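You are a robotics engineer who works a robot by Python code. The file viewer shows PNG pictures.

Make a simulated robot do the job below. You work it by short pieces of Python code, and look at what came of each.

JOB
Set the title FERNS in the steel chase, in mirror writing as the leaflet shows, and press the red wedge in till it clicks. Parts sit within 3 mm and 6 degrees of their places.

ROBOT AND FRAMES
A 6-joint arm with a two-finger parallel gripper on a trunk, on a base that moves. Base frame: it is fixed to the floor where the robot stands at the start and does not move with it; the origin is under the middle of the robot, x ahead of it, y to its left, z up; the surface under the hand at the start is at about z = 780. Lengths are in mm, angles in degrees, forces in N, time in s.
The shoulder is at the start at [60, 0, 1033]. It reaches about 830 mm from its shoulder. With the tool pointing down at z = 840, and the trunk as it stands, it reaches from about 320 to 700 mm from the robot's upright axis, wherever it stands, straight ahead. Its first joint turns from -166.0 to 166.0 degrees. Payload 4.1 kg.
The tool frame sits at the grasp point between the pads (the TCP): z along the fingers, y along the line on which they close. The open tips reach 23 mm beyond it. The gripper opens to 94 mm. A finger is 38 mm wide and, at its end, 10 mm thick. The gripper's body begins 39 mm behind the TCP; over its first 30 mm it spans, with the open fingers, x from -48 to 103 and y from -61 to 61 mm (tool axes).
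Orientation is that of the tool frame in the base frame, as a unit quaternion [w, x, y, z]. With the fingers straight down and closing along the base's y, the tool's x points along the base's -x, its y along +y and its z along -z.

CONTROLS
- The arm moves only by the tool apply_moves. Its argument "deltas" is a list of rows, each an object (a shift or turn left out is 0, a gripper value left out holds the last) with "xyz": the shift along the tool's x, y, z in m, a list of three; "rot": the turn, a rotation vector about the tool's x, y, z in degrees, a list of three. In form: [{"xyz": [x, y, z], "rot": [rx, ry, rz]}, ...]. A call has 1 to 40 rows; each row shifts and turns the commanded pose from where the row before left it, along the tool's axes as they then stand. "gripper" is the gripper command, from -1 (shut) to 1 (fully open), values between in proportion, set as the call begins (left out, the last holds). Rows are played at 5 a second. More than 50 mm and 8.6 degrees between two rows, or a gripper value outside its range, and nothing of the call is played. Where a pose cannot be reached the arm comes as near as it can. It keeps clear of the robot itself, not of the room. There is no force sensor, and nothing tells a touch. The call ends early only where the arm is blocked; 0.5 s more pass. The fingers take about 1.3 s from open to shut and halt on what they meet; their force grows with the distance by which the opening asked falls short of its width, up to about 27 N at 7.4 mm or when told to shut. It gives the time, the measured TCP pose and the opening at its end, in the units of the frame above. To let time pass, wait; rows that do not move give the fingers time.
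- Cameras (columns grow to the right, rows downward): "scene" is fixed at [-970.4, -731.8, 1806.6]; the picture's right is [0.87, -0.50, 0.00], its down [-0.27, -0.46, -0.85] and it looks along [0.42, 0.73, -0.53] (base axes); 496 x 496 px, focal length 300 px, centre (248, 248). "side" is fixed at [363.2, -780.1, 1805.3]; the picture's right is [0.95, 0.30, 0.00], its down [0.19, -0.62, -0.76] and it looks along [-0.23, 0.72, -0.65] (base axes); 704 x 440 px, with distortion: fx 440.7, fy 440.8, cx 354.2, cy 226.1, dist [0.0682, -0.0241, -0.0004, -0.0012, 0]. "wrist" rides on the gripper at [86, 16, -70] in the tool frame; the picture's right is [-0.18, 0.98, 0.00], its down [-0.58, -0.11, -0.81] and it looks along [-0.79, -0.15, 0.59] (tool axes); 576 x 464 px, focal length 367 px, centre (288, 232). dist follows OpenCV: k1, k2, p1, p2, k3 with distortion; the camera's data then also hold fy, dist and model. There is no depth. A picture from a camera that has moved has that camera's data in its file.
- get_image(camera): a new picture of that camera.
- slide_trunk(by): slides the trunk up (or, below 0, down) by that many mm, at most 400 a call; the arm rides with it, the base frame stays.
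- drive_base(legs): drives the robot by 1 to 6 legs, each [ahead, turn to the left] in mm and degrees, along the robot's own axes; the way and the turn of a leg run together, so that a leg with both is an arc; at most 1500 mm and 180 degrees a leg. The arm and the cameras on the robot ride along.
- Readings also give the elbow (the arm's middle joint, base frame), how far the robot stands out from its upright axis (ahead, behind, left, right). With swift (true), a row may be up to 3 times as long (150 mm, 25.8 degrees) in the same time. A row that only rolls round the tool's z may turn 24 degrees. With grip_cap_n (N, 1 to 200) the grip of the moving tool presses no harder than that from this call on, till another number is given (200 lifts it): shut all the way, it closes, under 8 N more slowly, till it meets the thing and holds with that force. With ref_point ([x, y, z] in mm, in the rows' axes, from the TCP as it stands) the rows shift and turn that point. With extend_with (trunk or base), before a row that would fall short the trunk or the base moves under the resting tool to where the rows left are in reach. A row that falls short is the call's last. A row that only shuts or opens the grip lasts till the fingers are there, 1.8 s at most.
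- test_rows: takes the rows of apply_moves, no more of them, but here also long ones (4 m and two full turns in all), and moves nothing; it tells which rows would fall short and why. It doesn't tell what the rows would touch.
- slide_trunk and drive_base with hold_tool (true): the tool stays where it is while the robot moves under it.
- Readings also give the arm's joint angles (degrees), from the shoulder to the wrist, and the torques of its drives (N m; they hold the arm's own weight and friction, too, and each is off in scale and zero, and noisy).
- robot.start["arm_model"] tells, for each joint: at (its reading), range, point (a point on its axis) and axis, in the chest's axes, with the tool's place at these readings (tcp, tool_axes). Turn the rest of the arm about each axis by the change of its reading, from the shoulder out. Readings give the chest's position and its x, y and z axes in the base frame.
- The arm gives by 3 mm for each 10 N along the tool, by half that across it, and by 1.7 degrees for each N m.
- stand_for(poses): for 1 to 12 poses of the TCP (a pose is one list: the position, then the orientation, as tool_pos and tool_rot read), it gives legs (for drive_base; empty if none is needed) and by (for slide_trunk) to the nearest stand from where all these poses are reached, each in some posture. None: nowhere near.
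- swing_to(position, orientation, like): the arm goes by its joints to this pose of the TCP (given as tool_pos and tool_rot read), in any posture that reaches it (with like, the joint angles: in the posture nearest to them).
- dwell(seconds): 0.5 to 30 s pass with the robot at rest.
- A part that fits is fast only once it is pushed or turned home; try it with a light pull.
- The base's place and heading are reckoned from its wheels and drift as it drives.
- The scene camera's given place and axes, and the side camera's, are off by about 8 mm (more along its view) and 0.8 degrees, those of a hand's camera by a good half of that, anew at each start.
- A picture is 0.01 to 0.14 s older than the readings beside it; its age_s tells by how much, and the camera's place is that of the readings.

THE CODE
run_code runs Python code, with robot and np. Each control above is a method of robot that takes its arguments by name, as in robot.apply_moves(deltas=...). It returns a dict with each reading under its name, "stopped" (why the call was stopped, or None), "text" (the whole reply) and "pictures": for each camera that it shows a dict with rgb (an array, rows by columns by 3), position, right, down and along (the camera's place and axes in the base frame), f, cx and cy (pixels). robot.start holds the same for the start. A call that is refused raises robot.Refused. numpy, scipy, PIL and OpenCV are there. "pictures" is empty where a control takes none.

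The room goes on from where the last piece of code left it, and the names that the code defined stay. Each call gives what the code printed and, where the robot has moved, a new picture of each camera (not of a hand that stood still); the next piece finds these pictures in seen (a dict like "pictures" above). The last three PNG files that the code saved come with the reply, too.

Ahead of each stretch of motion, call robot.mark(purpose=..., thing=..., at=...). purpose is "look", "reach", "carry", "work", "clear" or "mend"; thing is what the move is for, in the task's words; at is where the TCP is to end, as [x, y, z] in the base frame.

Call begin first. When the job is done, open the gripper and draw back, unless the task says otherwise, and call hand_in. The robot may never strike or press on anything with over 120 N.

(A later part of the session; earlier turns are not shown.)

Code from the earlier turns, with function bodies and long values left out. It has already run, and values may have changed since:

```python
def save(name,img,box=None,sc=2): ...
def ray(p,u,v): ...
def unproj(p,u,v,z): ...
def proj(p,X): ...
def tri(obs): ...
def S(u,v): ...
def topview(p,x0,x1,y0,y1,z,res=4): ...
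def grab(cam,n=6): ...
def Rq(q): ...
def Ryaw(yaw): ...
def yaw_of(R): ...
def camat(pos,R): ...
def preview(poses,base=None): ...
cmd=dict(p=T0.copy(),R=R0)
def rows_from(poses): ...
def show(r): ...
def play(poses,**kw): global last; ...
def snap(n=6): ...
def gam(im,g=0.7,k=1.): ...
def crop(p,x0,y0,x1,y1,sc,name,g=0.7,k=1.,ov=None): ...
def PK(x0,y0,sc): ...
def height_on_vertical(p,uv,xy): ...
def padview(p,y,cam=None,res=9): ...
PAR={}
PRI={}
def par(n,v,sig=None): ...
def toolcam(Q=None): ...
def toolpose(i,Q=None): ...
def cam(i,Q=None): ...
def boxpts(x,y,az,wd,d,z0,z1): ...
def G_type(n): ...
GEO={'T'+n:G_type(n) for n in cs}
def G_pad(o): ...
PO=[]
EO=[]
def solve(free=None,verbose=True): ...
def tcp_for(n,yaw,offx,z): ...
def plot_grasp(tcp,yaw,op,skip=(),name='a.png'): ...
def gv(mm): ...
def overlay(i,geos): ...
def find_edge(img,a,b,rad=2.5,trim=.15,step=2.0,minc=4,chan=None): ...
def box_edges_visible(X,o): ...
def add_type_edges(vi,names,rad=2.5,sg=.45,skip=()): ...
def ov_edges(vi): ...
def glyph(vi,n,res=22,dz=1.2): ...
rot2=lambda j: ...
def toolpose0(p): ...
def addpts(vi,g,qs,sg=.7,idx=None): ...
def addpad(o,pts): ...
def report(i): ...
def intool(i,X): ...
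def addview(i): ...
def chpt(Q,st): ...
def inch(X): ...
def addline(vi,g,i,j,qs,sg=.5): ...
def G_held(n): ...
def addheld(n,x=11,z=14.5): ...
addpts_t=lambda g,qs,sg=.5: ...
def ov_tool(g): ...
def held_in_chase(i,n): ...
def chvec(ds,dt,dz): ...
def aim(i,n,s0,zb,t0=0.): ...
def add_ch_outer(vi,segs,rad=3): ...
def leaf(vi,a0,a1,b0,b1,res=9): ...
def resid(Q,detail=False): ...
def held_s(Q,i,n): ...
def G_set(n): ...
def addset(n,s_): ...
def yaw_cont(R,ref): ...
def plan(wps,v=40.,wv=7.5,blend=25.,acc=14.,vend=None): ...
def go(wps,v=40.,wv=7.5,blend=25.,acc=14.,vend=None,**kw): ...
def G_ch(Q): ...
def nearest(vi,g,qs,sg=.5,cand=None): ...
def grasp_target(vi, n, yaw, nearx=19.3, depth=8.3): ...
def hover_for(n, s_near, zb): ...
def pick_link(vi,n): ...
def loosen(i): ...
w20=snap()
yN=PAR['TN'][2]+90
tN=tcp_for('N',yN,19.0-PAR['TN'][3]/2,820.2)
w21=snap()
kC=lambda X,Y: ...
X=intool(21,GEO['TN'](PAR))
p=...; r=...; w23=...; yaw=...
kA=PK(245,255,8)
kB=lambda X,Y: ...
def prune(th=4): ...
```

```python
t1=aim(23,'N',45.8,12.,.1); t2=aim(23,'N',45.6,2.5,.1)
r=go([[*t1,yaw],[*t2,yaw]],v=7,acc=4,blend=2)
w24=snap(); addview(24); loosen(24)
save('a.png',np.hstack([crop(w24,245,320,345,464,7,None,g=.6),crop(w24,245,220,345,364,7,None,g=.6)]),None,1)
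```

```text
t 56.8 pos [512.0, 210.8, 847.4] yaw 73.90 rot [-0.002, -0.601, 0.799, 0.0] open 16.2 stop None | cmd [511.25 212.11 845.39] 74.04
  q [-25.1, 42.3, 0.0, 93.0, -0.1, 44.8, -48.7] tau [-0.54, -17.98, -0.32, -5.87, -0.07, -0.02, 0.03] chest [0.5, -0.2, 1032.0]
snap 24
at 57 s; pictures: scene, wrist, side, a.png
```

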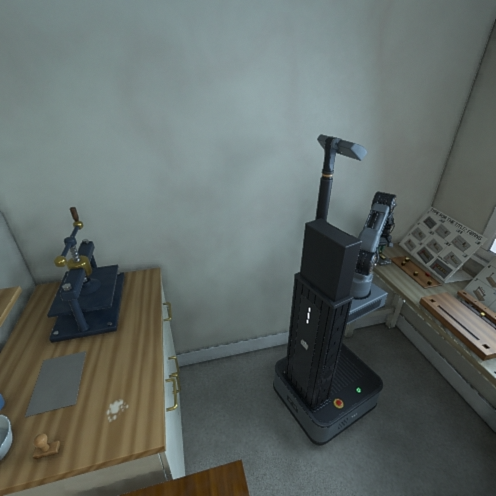

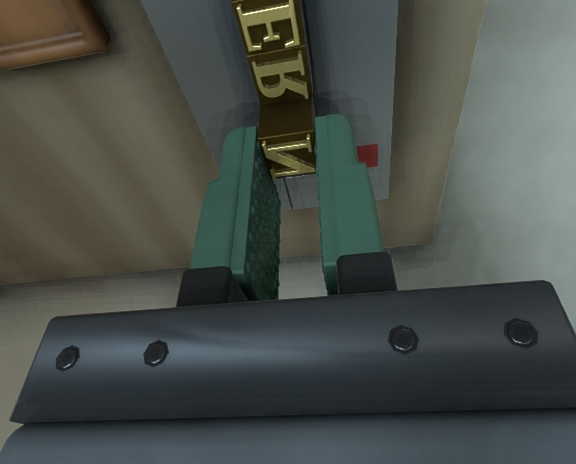

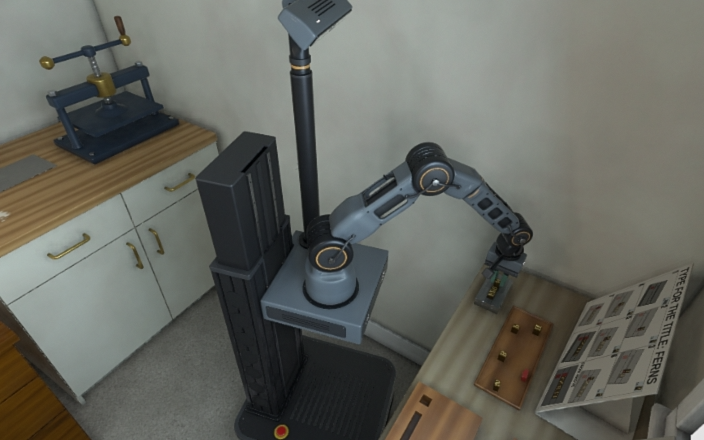

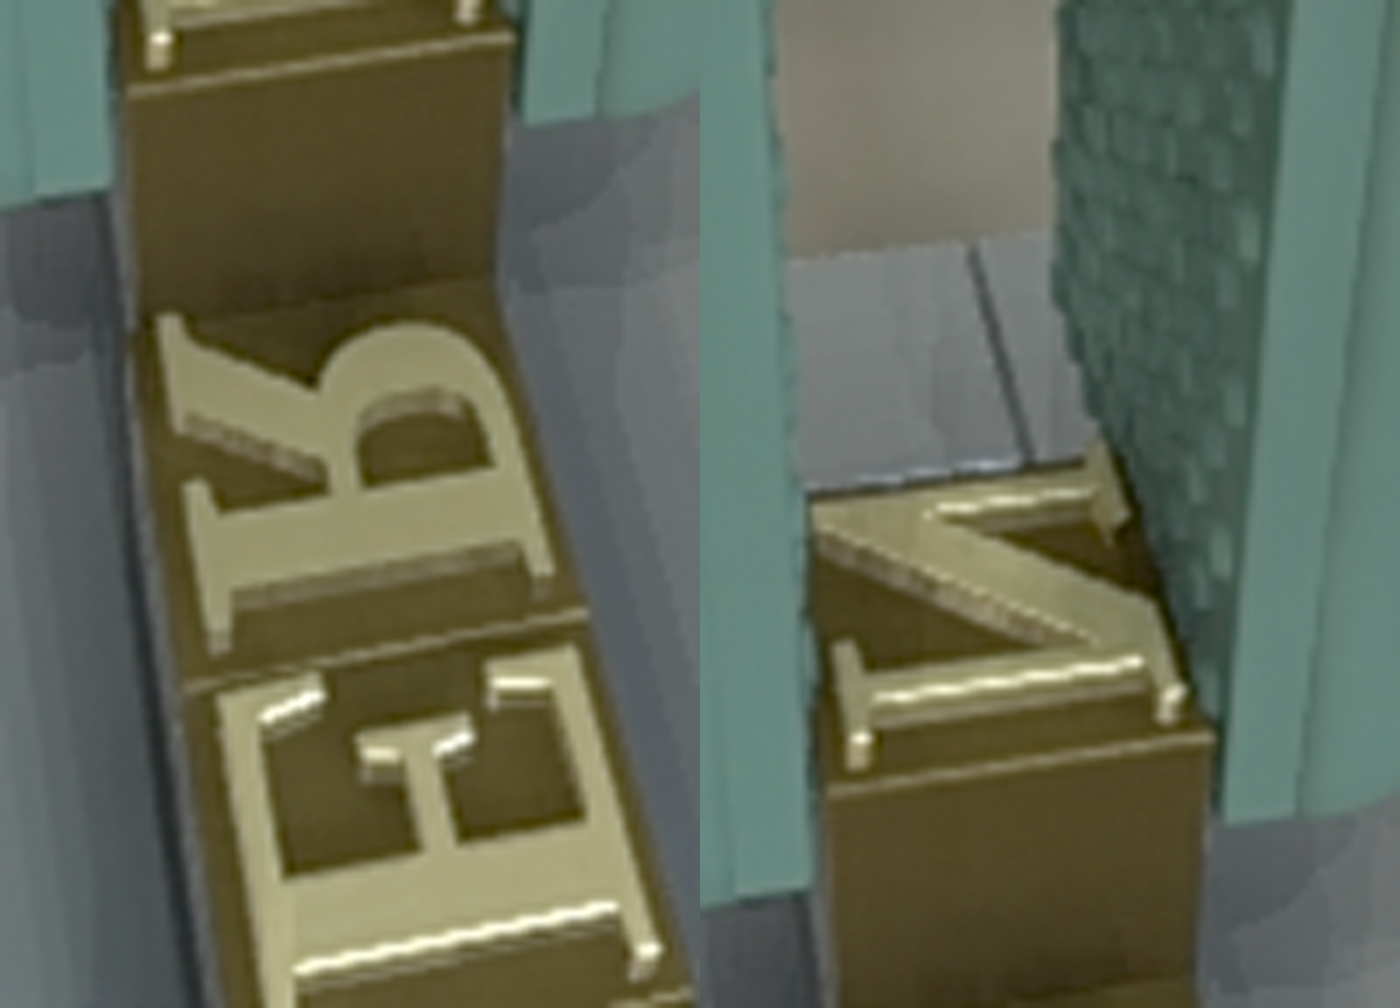

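```python
kA=PK(245,320,7); kC=lambda X,Y:PK(245,220,7)(X-700,Y)
addpts(24,'PR',{7:kA(182,690),4:kA(591,611),6:kA(133,331),5:kA(496,273)},.5); addpts(24,'PE',{4:kA(695,993)},.7)
addpts(24,'ch',{16:kC(971,243)}); addline(24,'ch',10,11,[kC(795,262),kC(1050,230)])
add_ch_outer(24,[(8,11,0.33,.95),(9,10,.36,.58)])
solve(['v24']); Hc=held_in_chase(24,'N'); print(Hc)
if abs(Hc[:4,1].mean())<.6 and 44.5<Hc[0,0]<46.6:
    t1=aim(24,'N',45.2,-3,-.05); t2=aim(24,'N',44.8,-10.5,-.1)
    r=go([[*t1,yaw],[*t2,yaw]],v=4,acc=3,blend=2)
    w25=snap(); addview(25); loosen(25)
    save('a.png',np.hstack([crop(w25,245,320,345,464,7,None,g=.6),crop(w25,245,200,345,344,7,None,g=.6)]),None,1)
```

```text
rms 0.678468540780519 1921
v24 [ 1.17  0.15  1.63 -0.01  0.03 -0.04] +- [0.1  0.15 0.24 0.09 0.1  0.09]
[[45.72  8.62  3.02]
 [62.93  8.63  3.16]
 [62.94 -7.9   3.18]
 [45.73 -7.91  3.05]
 [45.55  8.64 24.39]
 [62.76  8.66 24.53]
 [62.77 -7.87 24.55]
 [45.56 -7.88 24.41]]
t 58.0 pos [511.3, 212.3, 834.0] yaw 74.06 rot [0.0, -0.602, 0.798, -0.001] open 16.2 stop None | cmd [510.55 211.35 831.79] 74.04
  q [-25.2, 43.7, 0.0, 93.2, -0.2, 43.1, -48.6] tau [-1.0, -16.64, -0.41, -4.92, 0.34, 0.37, 0.03] chest [0.7, -0.2, 1032.0]
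snap 25
at 58 s; pictures: scene, wrist, side, a.png
```

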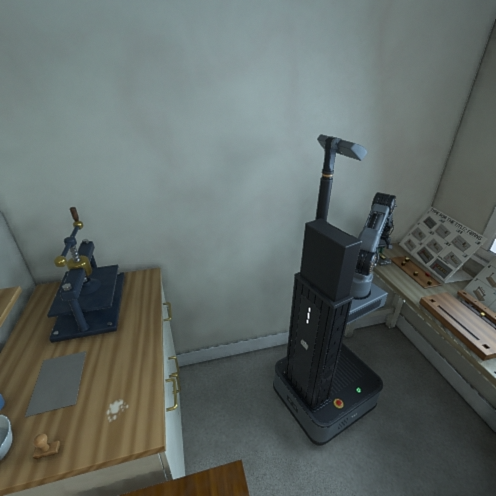

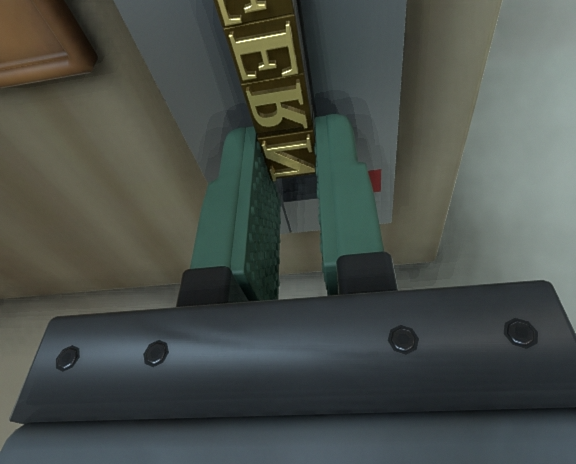

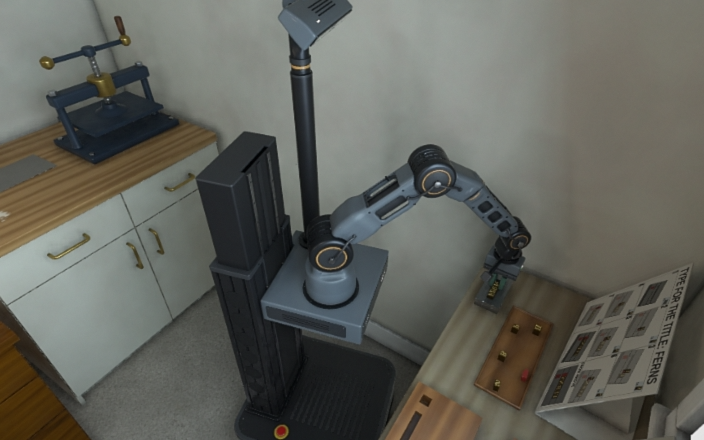

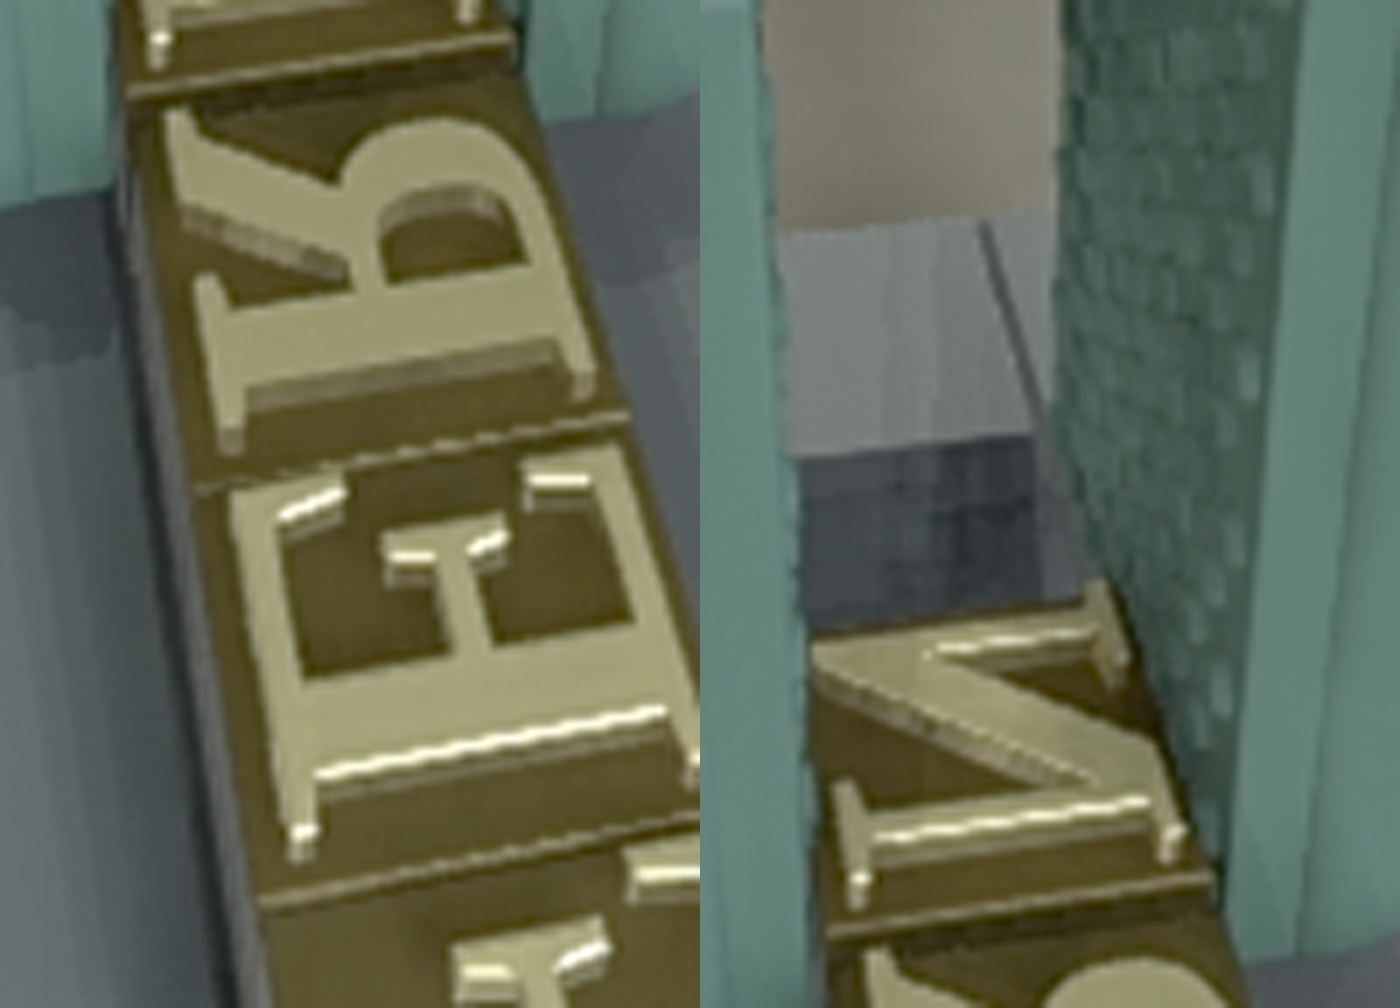

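```python
kA=PK(245,320,7); kC=lambda X,Y:PK(245,200,7)(X-700,Y)
addpts(25,'PR',{7:kA(192,490),4:kA(632,413),6:kA(130,122),5:kA(520,68)},.5); addpts(25,'PE',{7:kA(258,905)},.5)
addpts(25,'ch',{16:kC(982,222),2:kC(1040,428)}); addline(25,'ch',10,11,[kC(785,233),kC(1050,211)])
add_ch_outer(25,[(8,11,0.28,.9),(9,10,.3,.52)])
PRI['v25']=(PRI['v25'][0],np.array([1,1,1,.25,.25,.1]))
solve(['v25']); Hc=held_in_chase(25,'N'); print(Hc)
print(robot.test_rows(deltas=rows_from(plan([[511,211,880,74],[520,-115,885,-180],[520,-115,820,-184]],wv=8.4)[::2]))['text'])
yS=PAR['TS'][2]+90-360; print(yS); tS=tcp_for('S',-184,19-PAR['TS'][3]/2,820); print(tS,np.degrees(np.arctan2(-tS[1],tS[0]-60))); plot_grasp(tS,-184,24,'FERN')
```

```text
rms 0.7153893732238584 1952
v25 [ 1.38  0.98  1.47  0.31  0.34 -0.07] +- [0.14 0.15 0.25 0.23 0.25 0.09]
[[ 45.79   7.87 -10.87]
 [ 63.     7.89 -10.66]
 [ 63.02  -8.64 -10.53]
 [ 45.81  -8.66 -10.73]
 [ 45.54   8.04  10.5 ]
 [ 62.75   8.06  10.71]
 [ 62.77  -8.47  10.84]
 [ 45.56  -8.49  10.63]]
every row is in reach
-185.868584599662
[ 518.25 -115.52  820.  ] 14.148443731758542
at 58 s; pictures: scene, wrist, side, a.png
```

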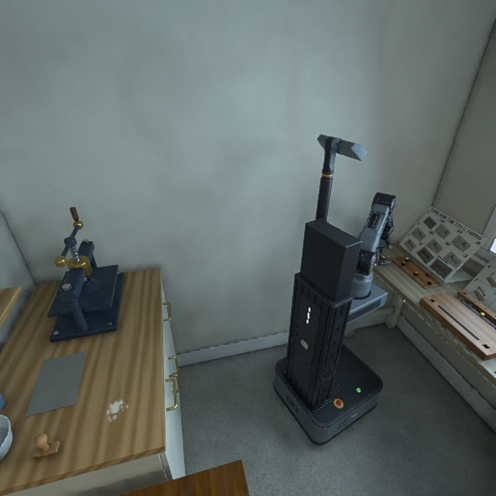

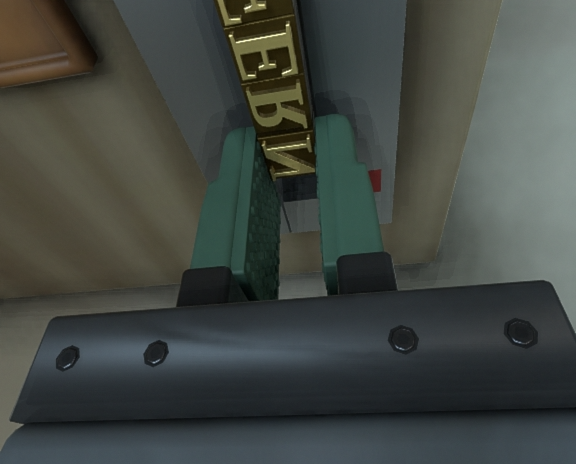

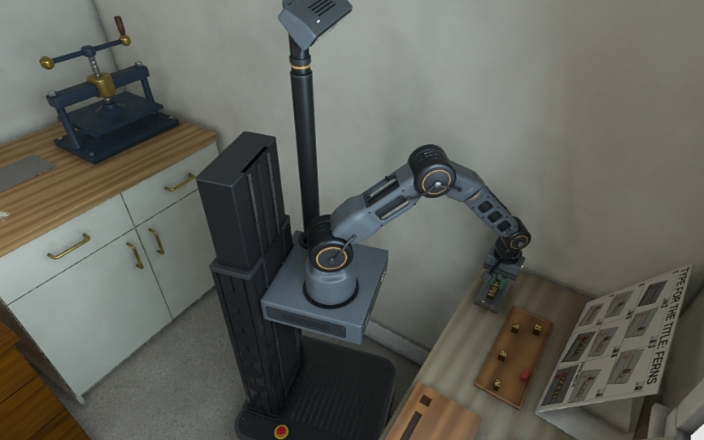

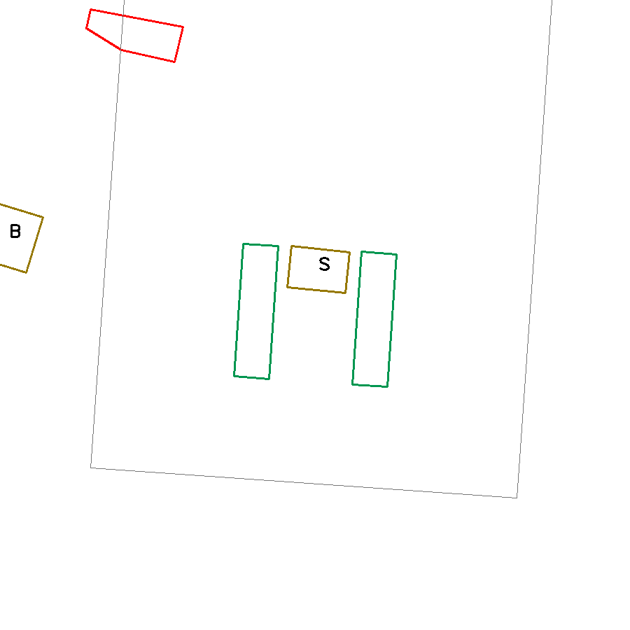

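```python
r=play([(cmd['p']+chvec(-.7,.4,.1),cmd['R'])]*2)
robot.mark(purpose='clear',thing='type N',at=[float(x) for x in cmd['p']+[0,0,45]])
r=play([(cmd['p'],cmd['R'])]*2,gripper=gv(24))
w26=snap(); addview(26); loosen(26); addset('N',53.7)
save('a.png',np.hstack([crop(w26,245,275,350,425,7,None,g=.6),crop(w26,245,190,345,340,7,None,g=.6)]),None,1)
```

```text
t 58.4 pos [512.1, 211.0, 833.7] yaw 74.06 rot [-0.001, -0.602, 0.798, 0.0] open 16.2 stop None | cmd [510.74 210.56 831.89] 74.04
  q [-25.1, 43.8, 0.0, 93.2, -0.1, 43.0, -48.8] tau [0.14, -17.97, -0.23, -5.08, 0.12, 0.35, 0.02] chest [0.6, -0.2, 1031.9]
t 59.4 pos [512.0, 211.0, 833.6] yaw 74.06 rot [-0.001, -0.602, 0.798, 0.0] open 24.4 stop None | cmd [510.74 210.56 831.89] 74.04
  q [-25.1, 43.9, 0.0, 93.2, 0.0, 43.0, -48.9] tau [-0.68, -17.36, -0.28, -5.97, 0.02, 0.05, 0.0] chest [0.4, -0.3, 1032.0]
snap 26
at 59 s; pictures: scene, wrist, side, a.png
```

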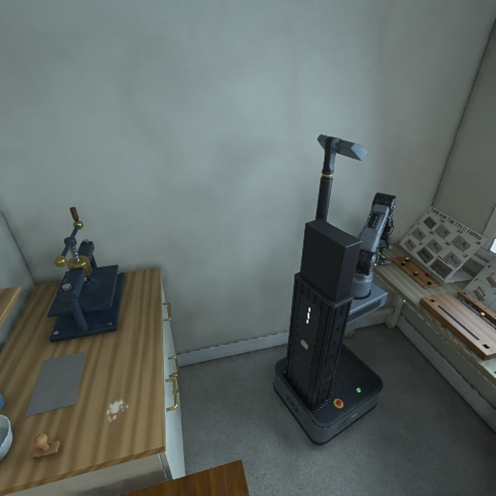

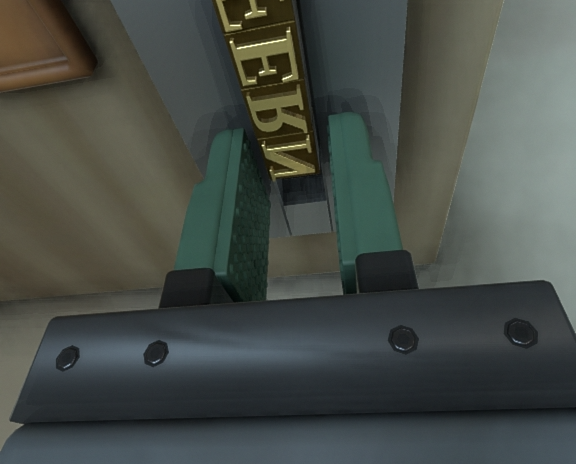

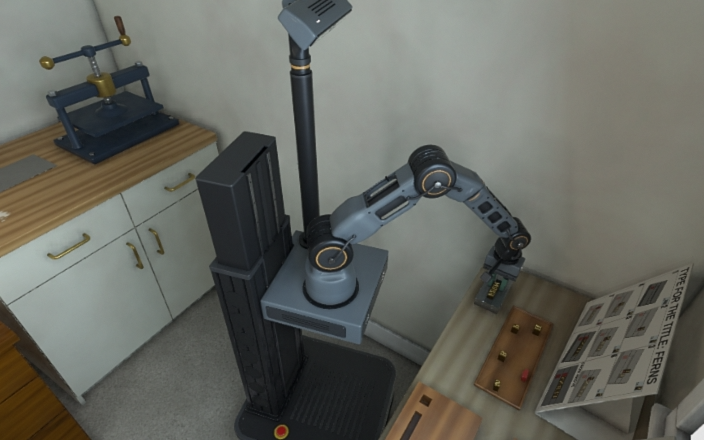

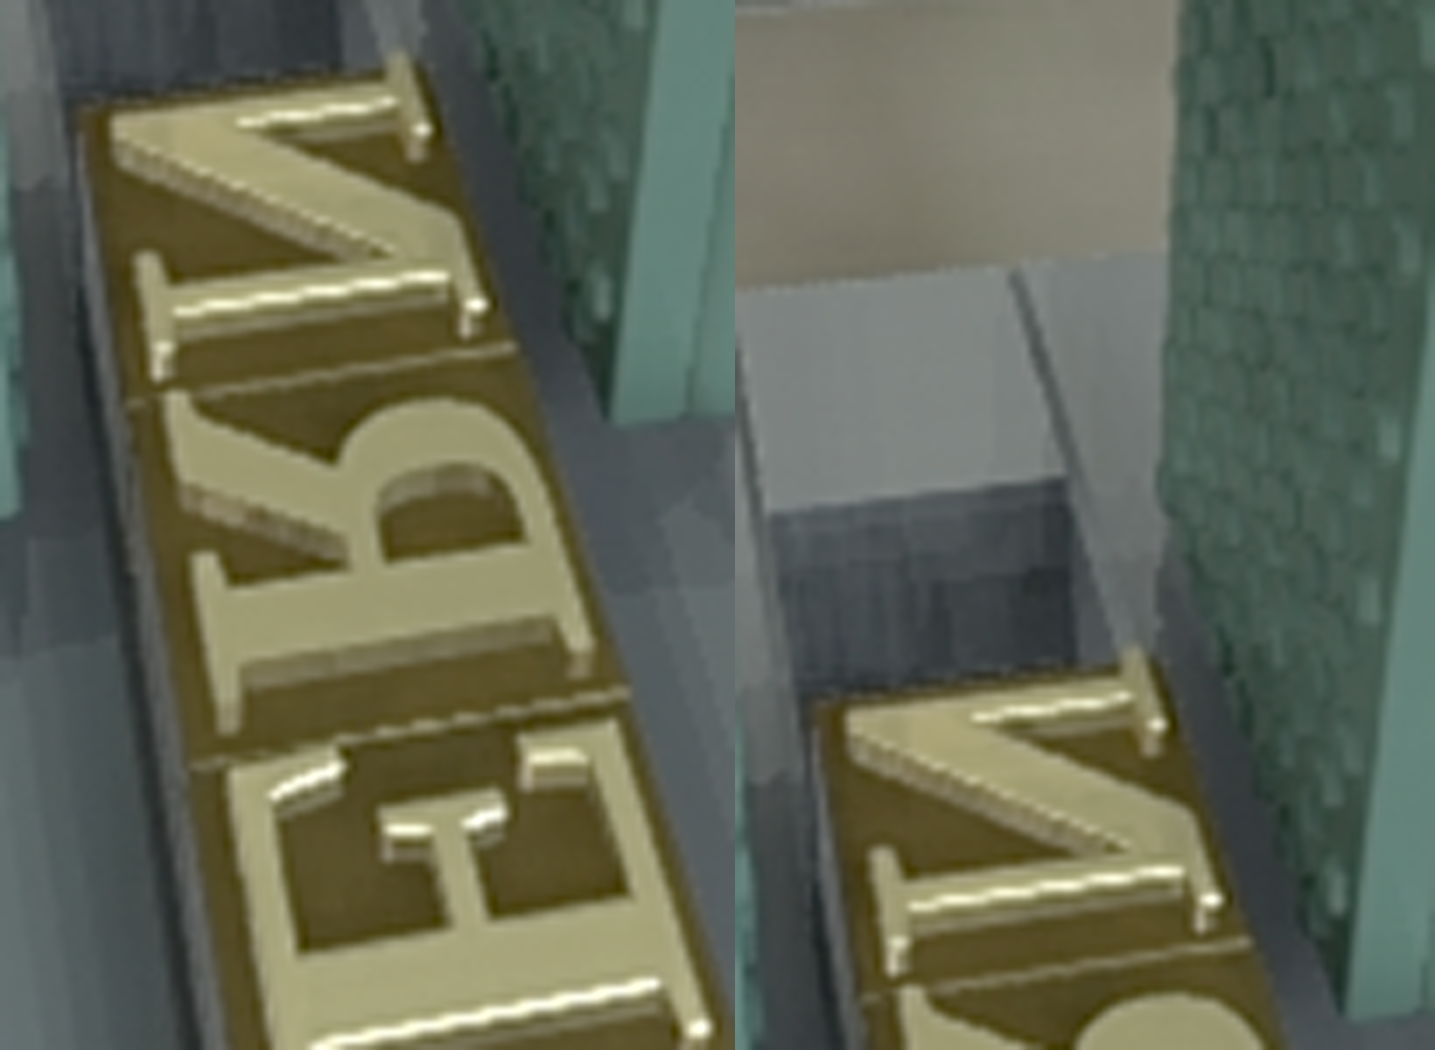

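```python
kA=PK(245,275,7); kC=lambda X,Y:PK(245,190,7)(X-735,Y)
addpts(26,'PN',{7:kA(125,405),4:kA(517,347),6:kA(77,108),5:kA(428,66)},.5); addpts(26,'PR',{7:kA(190,768),4:kA(631,691)},.5)
addpts(26,'ch',{16:kC(1013,267),2:kC(1072,470),3:kC(766,511)}); addline(26,'ch',10,11,[kC(745,292),kC(1160,251)])
add_ch_outer(26,[(8,11,0.28,.55),(9,10,.3,.48)])
solve(['v26','PN']); print(inch(GEO['PN'](PAR))[4:])
yS=-184.8; tS=tcp_for('S',yS,19.0-PAR['TS'][3]/2,820.0); p=cmd['p']
wps=[[p[0],p[1],872,74],[tS[0],tS[1],875,yS],[*tS,yS]]; print(len(plan(wps,blend=[22,25],wv=8.5,vend=6)))
robot.mark(purpose='reach',thing='type S',at=[float(x) for x in tS])
r=go(wps,blend=[22,25],wv=8.5,vend=6)
w27=snap(); addview(27); loosen(27); PAR['v27'][2]=1.3
crop(w27,100,200,560,440,3,'b.png',ov=overlay(27,['TS']))
```

```text
rms 0.7102437771208707 1996
v26 [ 0.66  0.71  0.79 -0.03 -0.01 -0.03] +- [0.09 0.13 0.13 0.08 0.09 0.09]
PN [53.06 -0.28 -0.01] +- [0.14 0.1  0.43]
[[44.46  7.99 10.1 ]
 [61.67  7.99 10.1 ]
 [61.66 -8.54 10.1 ]
 [44.45 -8.54 10.1 ]]
37
t 67.3 pos [520.5, -114.3, 821.9] yaw 175.53 rot [0.002, 0.999, -0.039, -0.002] open 24.4 stop None | cmd [ 518.27 -115.33  820.  ] 175.20
  q [14.0, 42.1, 0.0, 99.3, -0.3, 38.7, 170.7] tau [-0.51, -16.81, -0.35, -5.69, 0.02, -0.06, 0.0] chest [0.4, -0.3, 1032.0]
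snap 27
at 67 s; pictures: scene, wrist, side, b.png
```

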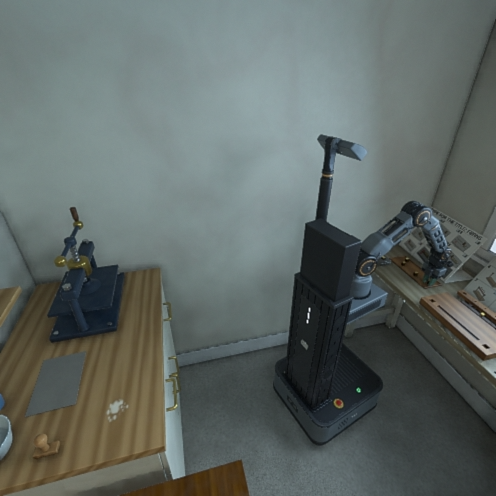

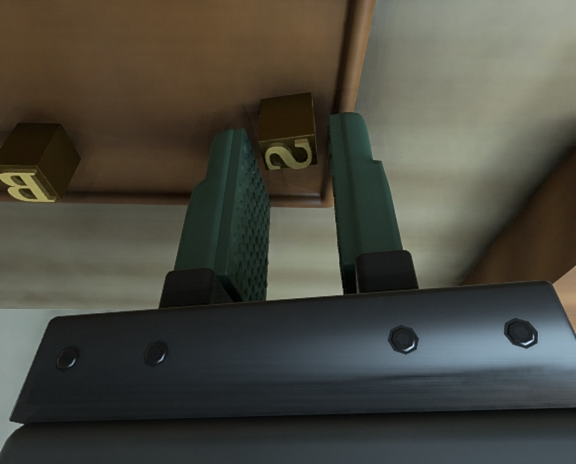

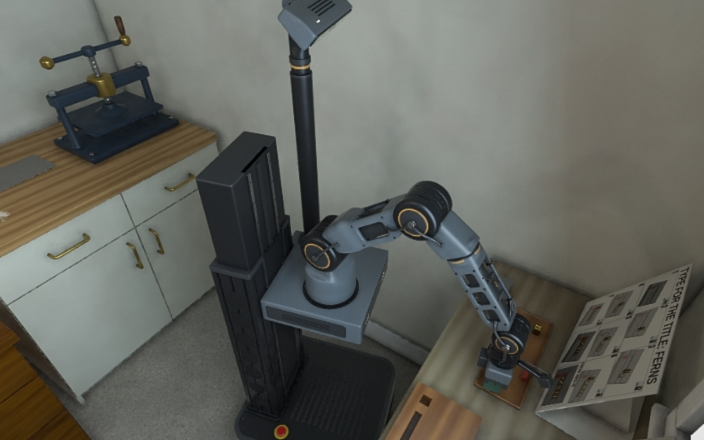

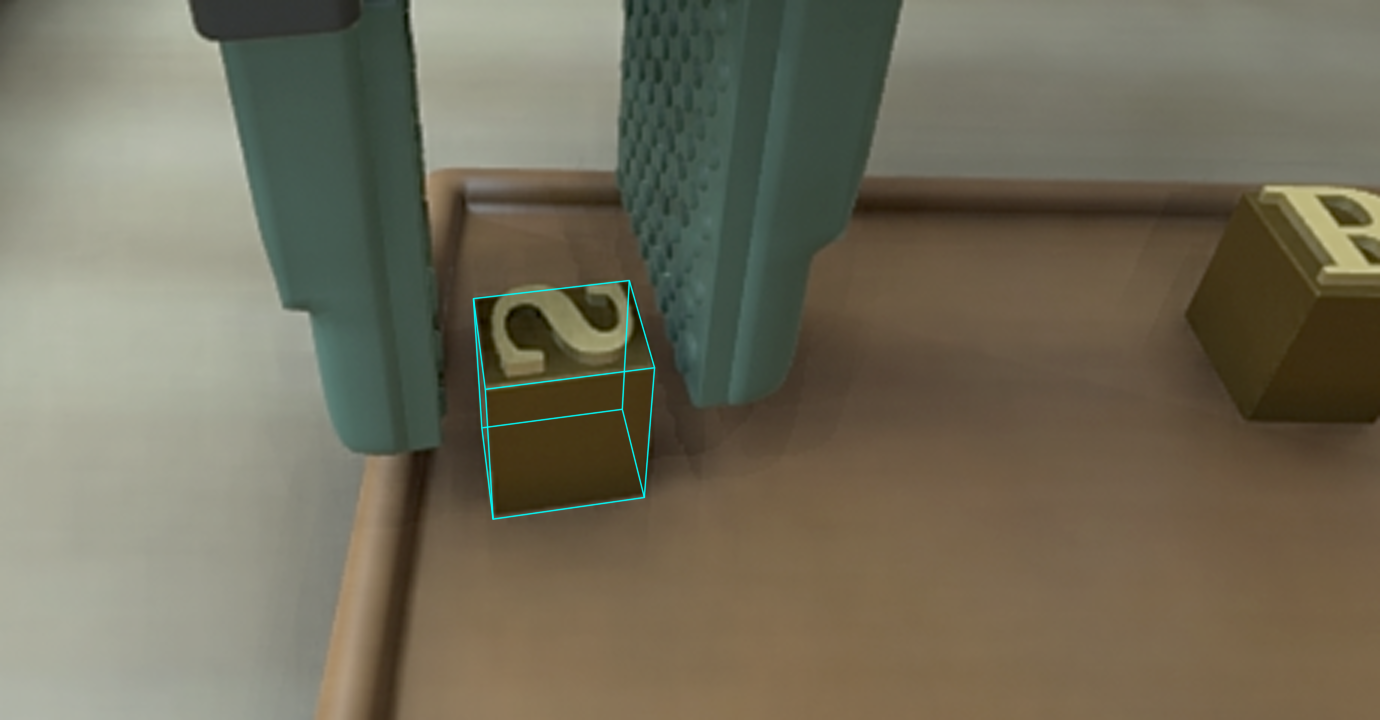

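```python
add_type_edges(27,'SB',rad=2.5); solve(['v27']); X=intool(27,GEO['TS'](PAR)); print(X)
r=play([(cmd['p'],cmd['R'])]*4,gripper=-1,grip_cap_n=15)
w28=snap(); addview(28); loosen(28); PAR['v28']=PAR['v27'].copy(); add_type_edges(28,'B',rad=3)
addheld('S',X[:,0].mean(),X[4:,2].mean()); pick_link(28,'S')
if 15<r['opening']<17:
    sfar=inch(GEO['PN'](PAR))[[5,6],0].mean()
    h=hover_for('S',sfar+1.2,14.5)-[.5,0,0]; p=cmd['p']; yaw=PAR['ch'][2]
    robot.mark(purpose='carry',thing='type S',at=[float(h[0]),float(h[1]),832])
    wps=[[p[0],p[1],878,yS],[h[0],h[1],882,yaw],[*h,yaw]]; print(len(plan(wps,blend=[22,18],wv=8.5,vend=7)))
    r=go(wps,blend=[22,18],wv=8.5,vend=7)
    w29=snap(); addview(29); loosen(29)
    save('b.png',np.hstack([crop(w29,245,255,335,385,8,None,g=.6),crop(w29,255,334,345,464,8,None,g=.6)]),None,1)
```

```text
rms 0.7575726309569459 2072
v27 [ 0.9  -0.5   2.12  0.1  -0.04  0.24] +- [0.18 0.11 0.25 0.11 0.1  0.08]
[[18.23 -8.43 37.2 ]
 [ 6.41 -8.7  37.19]
 [ 6.03  7.82 37.16]
 [17.85  8.09 37.17]
 [18.24 -8.47 15.83]
 [ 6.42 -8.74 15.82]
 [ 6.04  7.78 15.79]
 [17.86  8.05 15.8 ]]
t 68.8 pos [520.5, -114.2, 821.8] yaw 175.53 rot [0.002, 0.999, -0.039, -0.002] open 16.1 stop None | cmd [ 518.27 -115.33  820.  ] 175.20
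  q [14.0, 42.1, 0.0, 99.3, -0.3, 38.7, 170.8] tau [-0.38, -16.6, -0.42, -5.58, -0.01, -0.01, -0.01] chest [0.4, -0.4, 1032.0]
snap 28
37
t 76.7 pos [519.6, 227.5, 859.7] yaw 73.90 rot [0.0, -0.601, 0.799, 0.0] open 16.1 stop None | cmd [515.9  227.91 858.42] 74.04
  q [-26.5, 42.7, 0.0, 89.7, 0.0, 47.6, -47.5] tau [-0.52, -17.17, -0.2, -6.71, -0.01, 0.12, 0.05] chest [0.5, -0.3, 1032.0]
snap 29
at 77 s; pictures: scene, wrist, side, b.png
```

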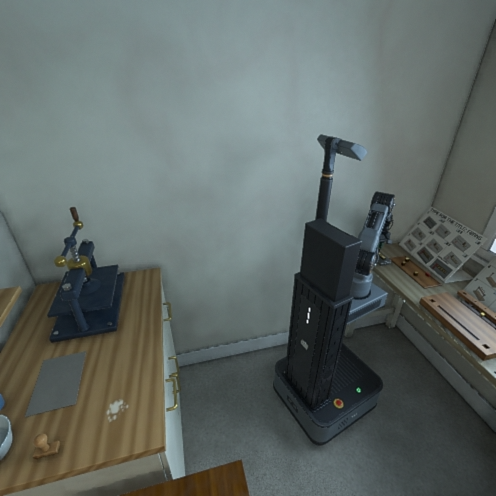

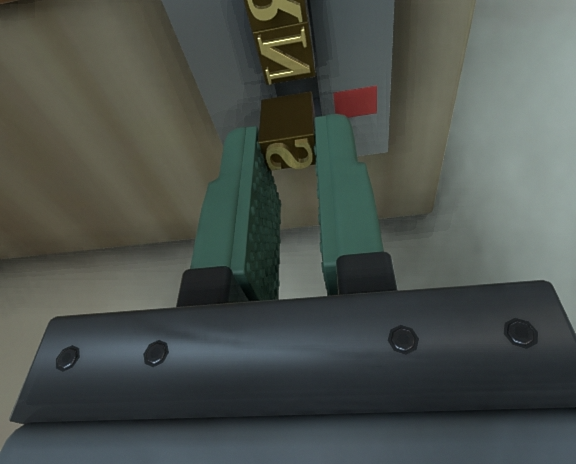

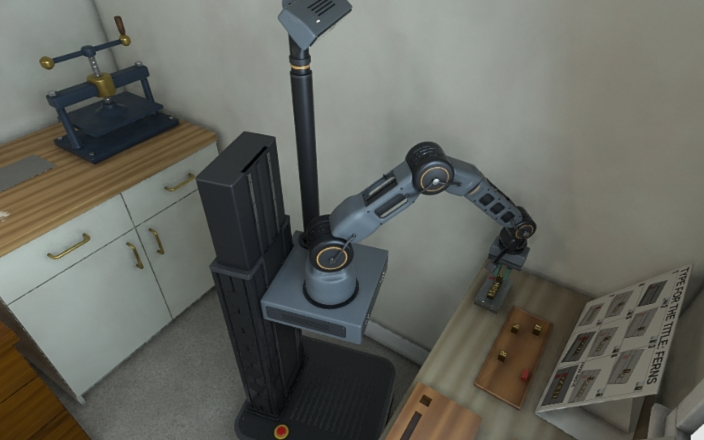

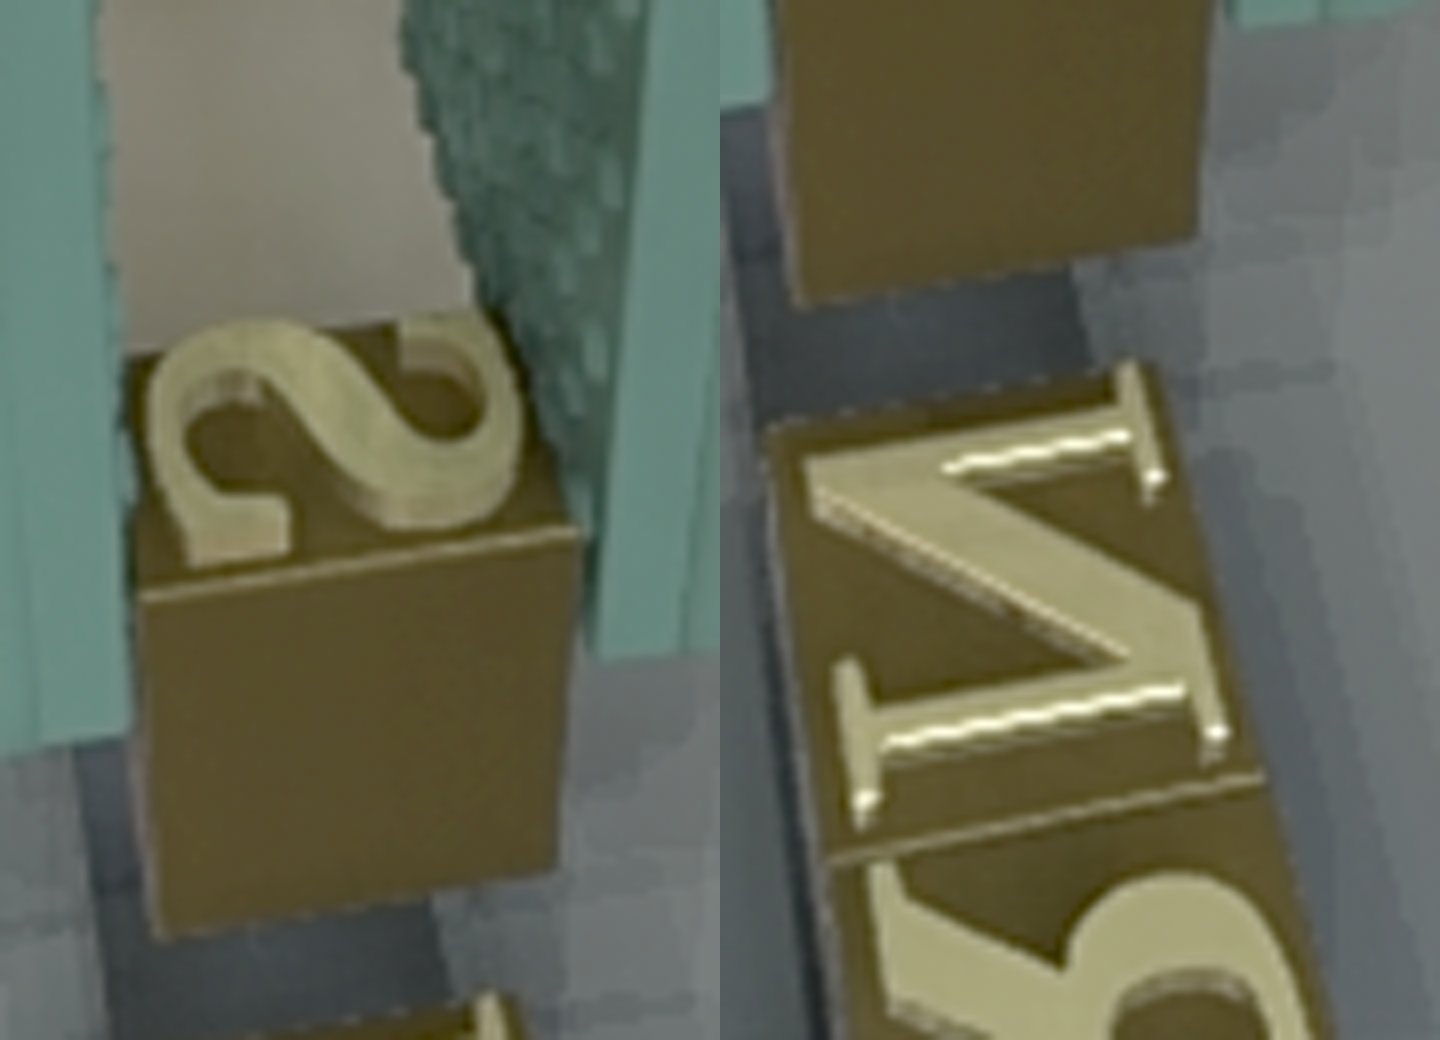

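```python
kA=PK(245,255,8); kB=lambda X,Y:PK(255,334,8)(X-720,Y)
addpts_t('HS',{7:kA(139,599),4:kA(581,531),3:kA(156,942),0:kA(557,872)}); EO.append(('tool','HS',5,6,np.array([kA(140,355),kA(365,326)]),.6))
addpts(29,'PN',{7:kB(824,863),4:kB(1265,777),6:kB(766,429),5:kB(1163,361)},.5); addline(29,'PR',4,5,[kB(1338,1030)]); addline(29,'PR',6,7,[kB(847,1030)],.8)
add_ch_outer(29,[(8,11,0.55,.98),(9,10,.55,.85),(10,11,.88,.99)])
solve(['v27','v28','v29','HS','TS','PN'],verbose=False); prune()
solve(['v27','v28','v29','HS','TS','PN']); Hc=held_in_chase(29,'S'); print(Hc); print(inch(GEO['PN'](PAR))[4:])
crop(w29,160,240,420,464,4,'a.png',ov=overlay(29,['ch','PN'])+ov_tool('HS')+ov_edges(29))
```

```text
pruned 6
rms 0.7147699231665708 2159
TS [ 531.29 -116.43   83.76   11.76] +- [0.04 0.03 0.39 0.09]
PN [53.01 -0.29 -0.04] +- [0.1  0.07 0.3 ]
v27 [ 0.92 -0.55  2.25  0.08 -0.08  0.25] +- [0.18 0.12 0.24 0.1  0.11 0.08]
v28 [ 0.36 -0.32  2.51 -0.04 -0.01 -0.2 ] +- [0.29 0.3  0.33 0.1  0.1  0.17]
HS [11.72  0.03 16.17  0.06  0.08] +- [0.31 0.09 0.36 0.44 0.24]
v29 [ 2.05  0.11  0.41 -0.02 -0.01  0.02] +- [0.16 0.22 0.34 0.1  0.1  0.1 ]
[[63.81  9.75 14.58]
 [75.57  9.74 14.56]
 [75.56 -6.78 14.54]
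 [63.8  -6.78 14.55]
 [63.83  9.71 35.95]
 [75.6   9.71 35.93]
 [75.59 -6.82 35.91]
 [63.83 -6.81 35.92]]
[[44.41  7.98 10.1 ]
 [61.62  7.97 10.1 ]
 [61.61 -8.56 10.1 ]
 [44.4  -8.54 10.1 ]]
at 77 s; pictures: a.png
```

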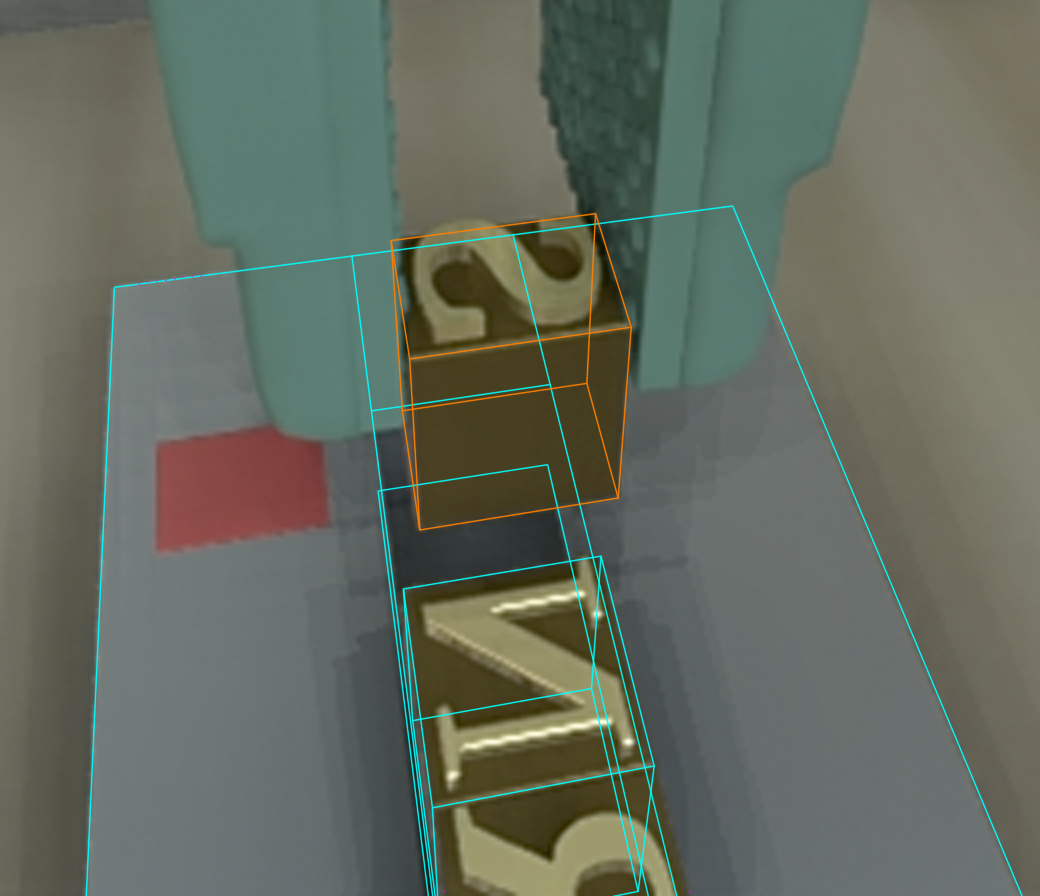

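```python
t1=aim(29,'S',63.2,11.5,-.1); t2=aim(29,'S',63.0,2.5,-.15)
r=go([[*t1,yaw],[*t2,yaw]],v=6,acc=4,blend=2)
w30=snap(); addview(30); loosen(30)
save('a.png',np.hstack([crop(w30,245,320,345,464,7,None,g=.6),crop(w30,245,220,345,364,7,None,g=.6)]),None,1)
```

```text
t 77.8 pos [514.2, 228.8, 848.5] yaw 73.90 rot [0.0, -0.601, 0.799, 0.0] open 16.1 stop None | cmd [514.11 227.59 846.36] 74.04
  q [-26.6, 43.7, 0.0, 90.3, 0.0, 46.0, -47.3] tau [-0.49, -17.29, -0.23, -6.56, -0.02, 0.17, 0.02] chest [0.4, -0.2, 1032.0]
snap 30
at 78 s; pictures: scene, wrist, side, a.png
```

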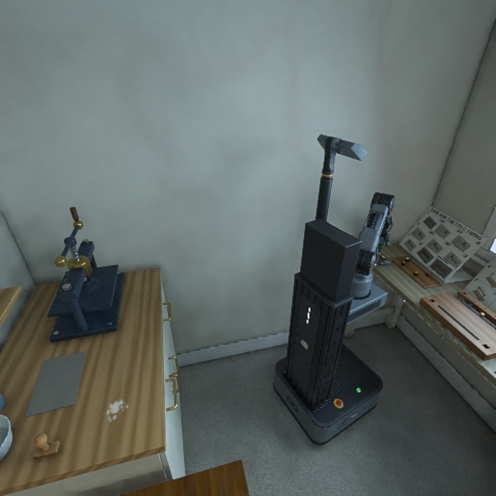

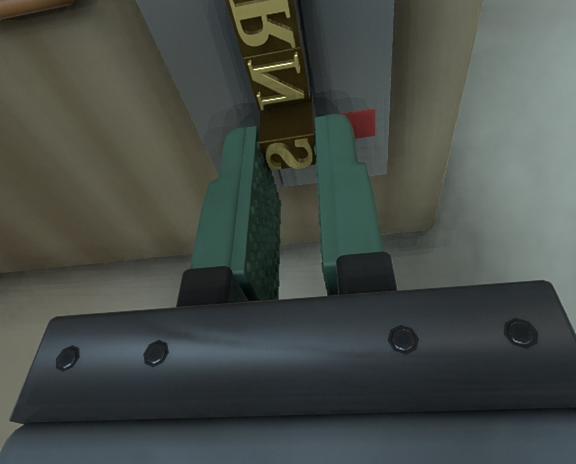

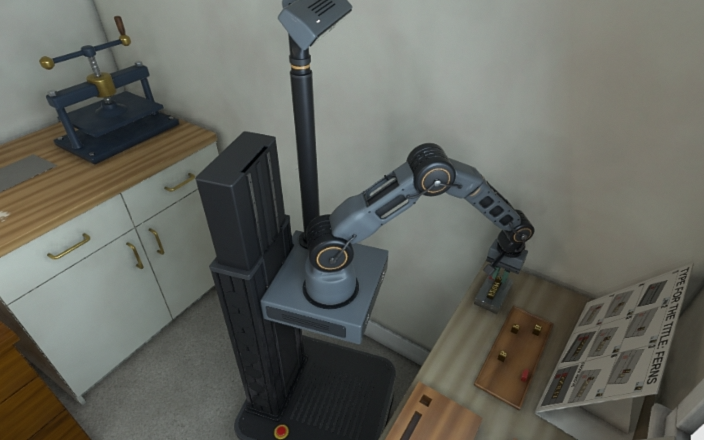

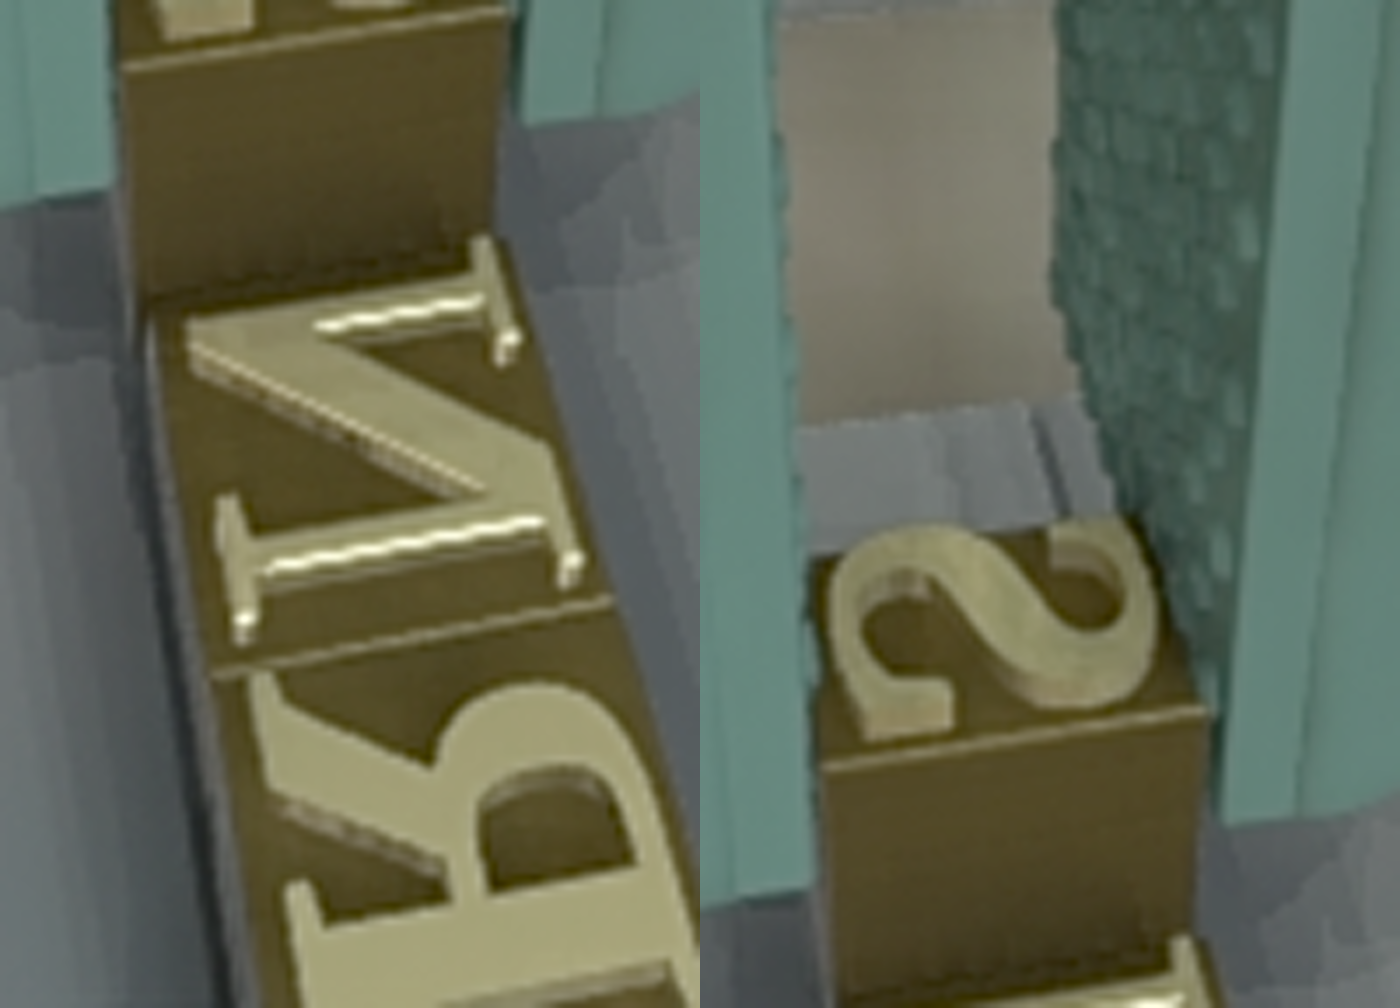

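```python
kA=PK(245,320,7); kC=lambda X,Y:PK(245,220,7)(X-700,Y)
addpts(30,'PN',{7:kA(209,675),4:kA(613,600),6:kA(151,301),5:kA(510,240)},.5)
addpts(30,'ch',{16:kC(1036,403)},.7); addline(30,'ch',10,11,[kC(810,428),kC(1000,404)])
add_ch_outer(30,[(8,11,0.47,.98),(9,10,.48,.72),(10,11,.88,.99)])
PRI['v30'][0][:3]=[1.3,.3,1.3]; PRI['v29'][0][:3]=[1.3,.3,1.3]
solve(['v29','v30']); Hc=held_in_chase(30,'S'); print(Hc)
```

```text
rms 0.7164375143859406 2184
v29 [ 2.02  0.08  0.5  -0.04 -0.02  0.02] +- [0.15 0.18 0.35 0.1  0.1  0.1 ]
v30 [ 1.4   0.19  0.62 -0.03  0.01  0.  ] +- [0.14 0.19 0.31 0.1  0.1  0.09]
[[62.89  7.44  2.73]
 [74.65  7.44  2.71]
 [74.65 -9.08  2.69]
 [62.89 -9.08  2.71]
 [62.92  7.42 24.1 ]
 [74.68  7.42 24.08]
 [74.68 -9.11 24.06]
 [62.92 -9.11 24.08]]
at 78 s; pictures: none, as the robot has not moved
```

```python
t1=aim(30,'S',62.9,1.8,-.05); t2=aim(30,'S',62.6,-10.6,-.1)
poses=[(t1,cmd['R'])]; cmd_p=cmd['p'].copy(); cmd['p']=t1; poses+=plan([[*t2,yaw]],v=4,acc=2); cmd['p']=cmd_p
r=play(poses)
w31=snap(); addview(31); loosen(31); PRI['v31'][0][:3]=[1.3,.3,1.3]
save('a.png',np.hstack([crop(w31,245,310,350,454,7,None,g=.6),crop(w31,245,220,345,364,7,None,g=.6)]),None,1)
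```

```text
t 79.4 pos [515.5, 227.7, 840.1] yaw 73.90 rot [0.001, -0.601, 0.799, -0.002] open 16.5 stop None | cmd [514.72 227.12 833.05] 74.04
  q [-26.6, 44.8, 0.0, 90.0, -0.3, 45.1, -47.1] tau [0.05, -10.81, -0.27, -2.56, -0.22, -0.03, 0.05] chest [-0.3, 1.2, 1033.4]
snap 31
at 80 s; pictures: scene, wrist, side, a.png
```

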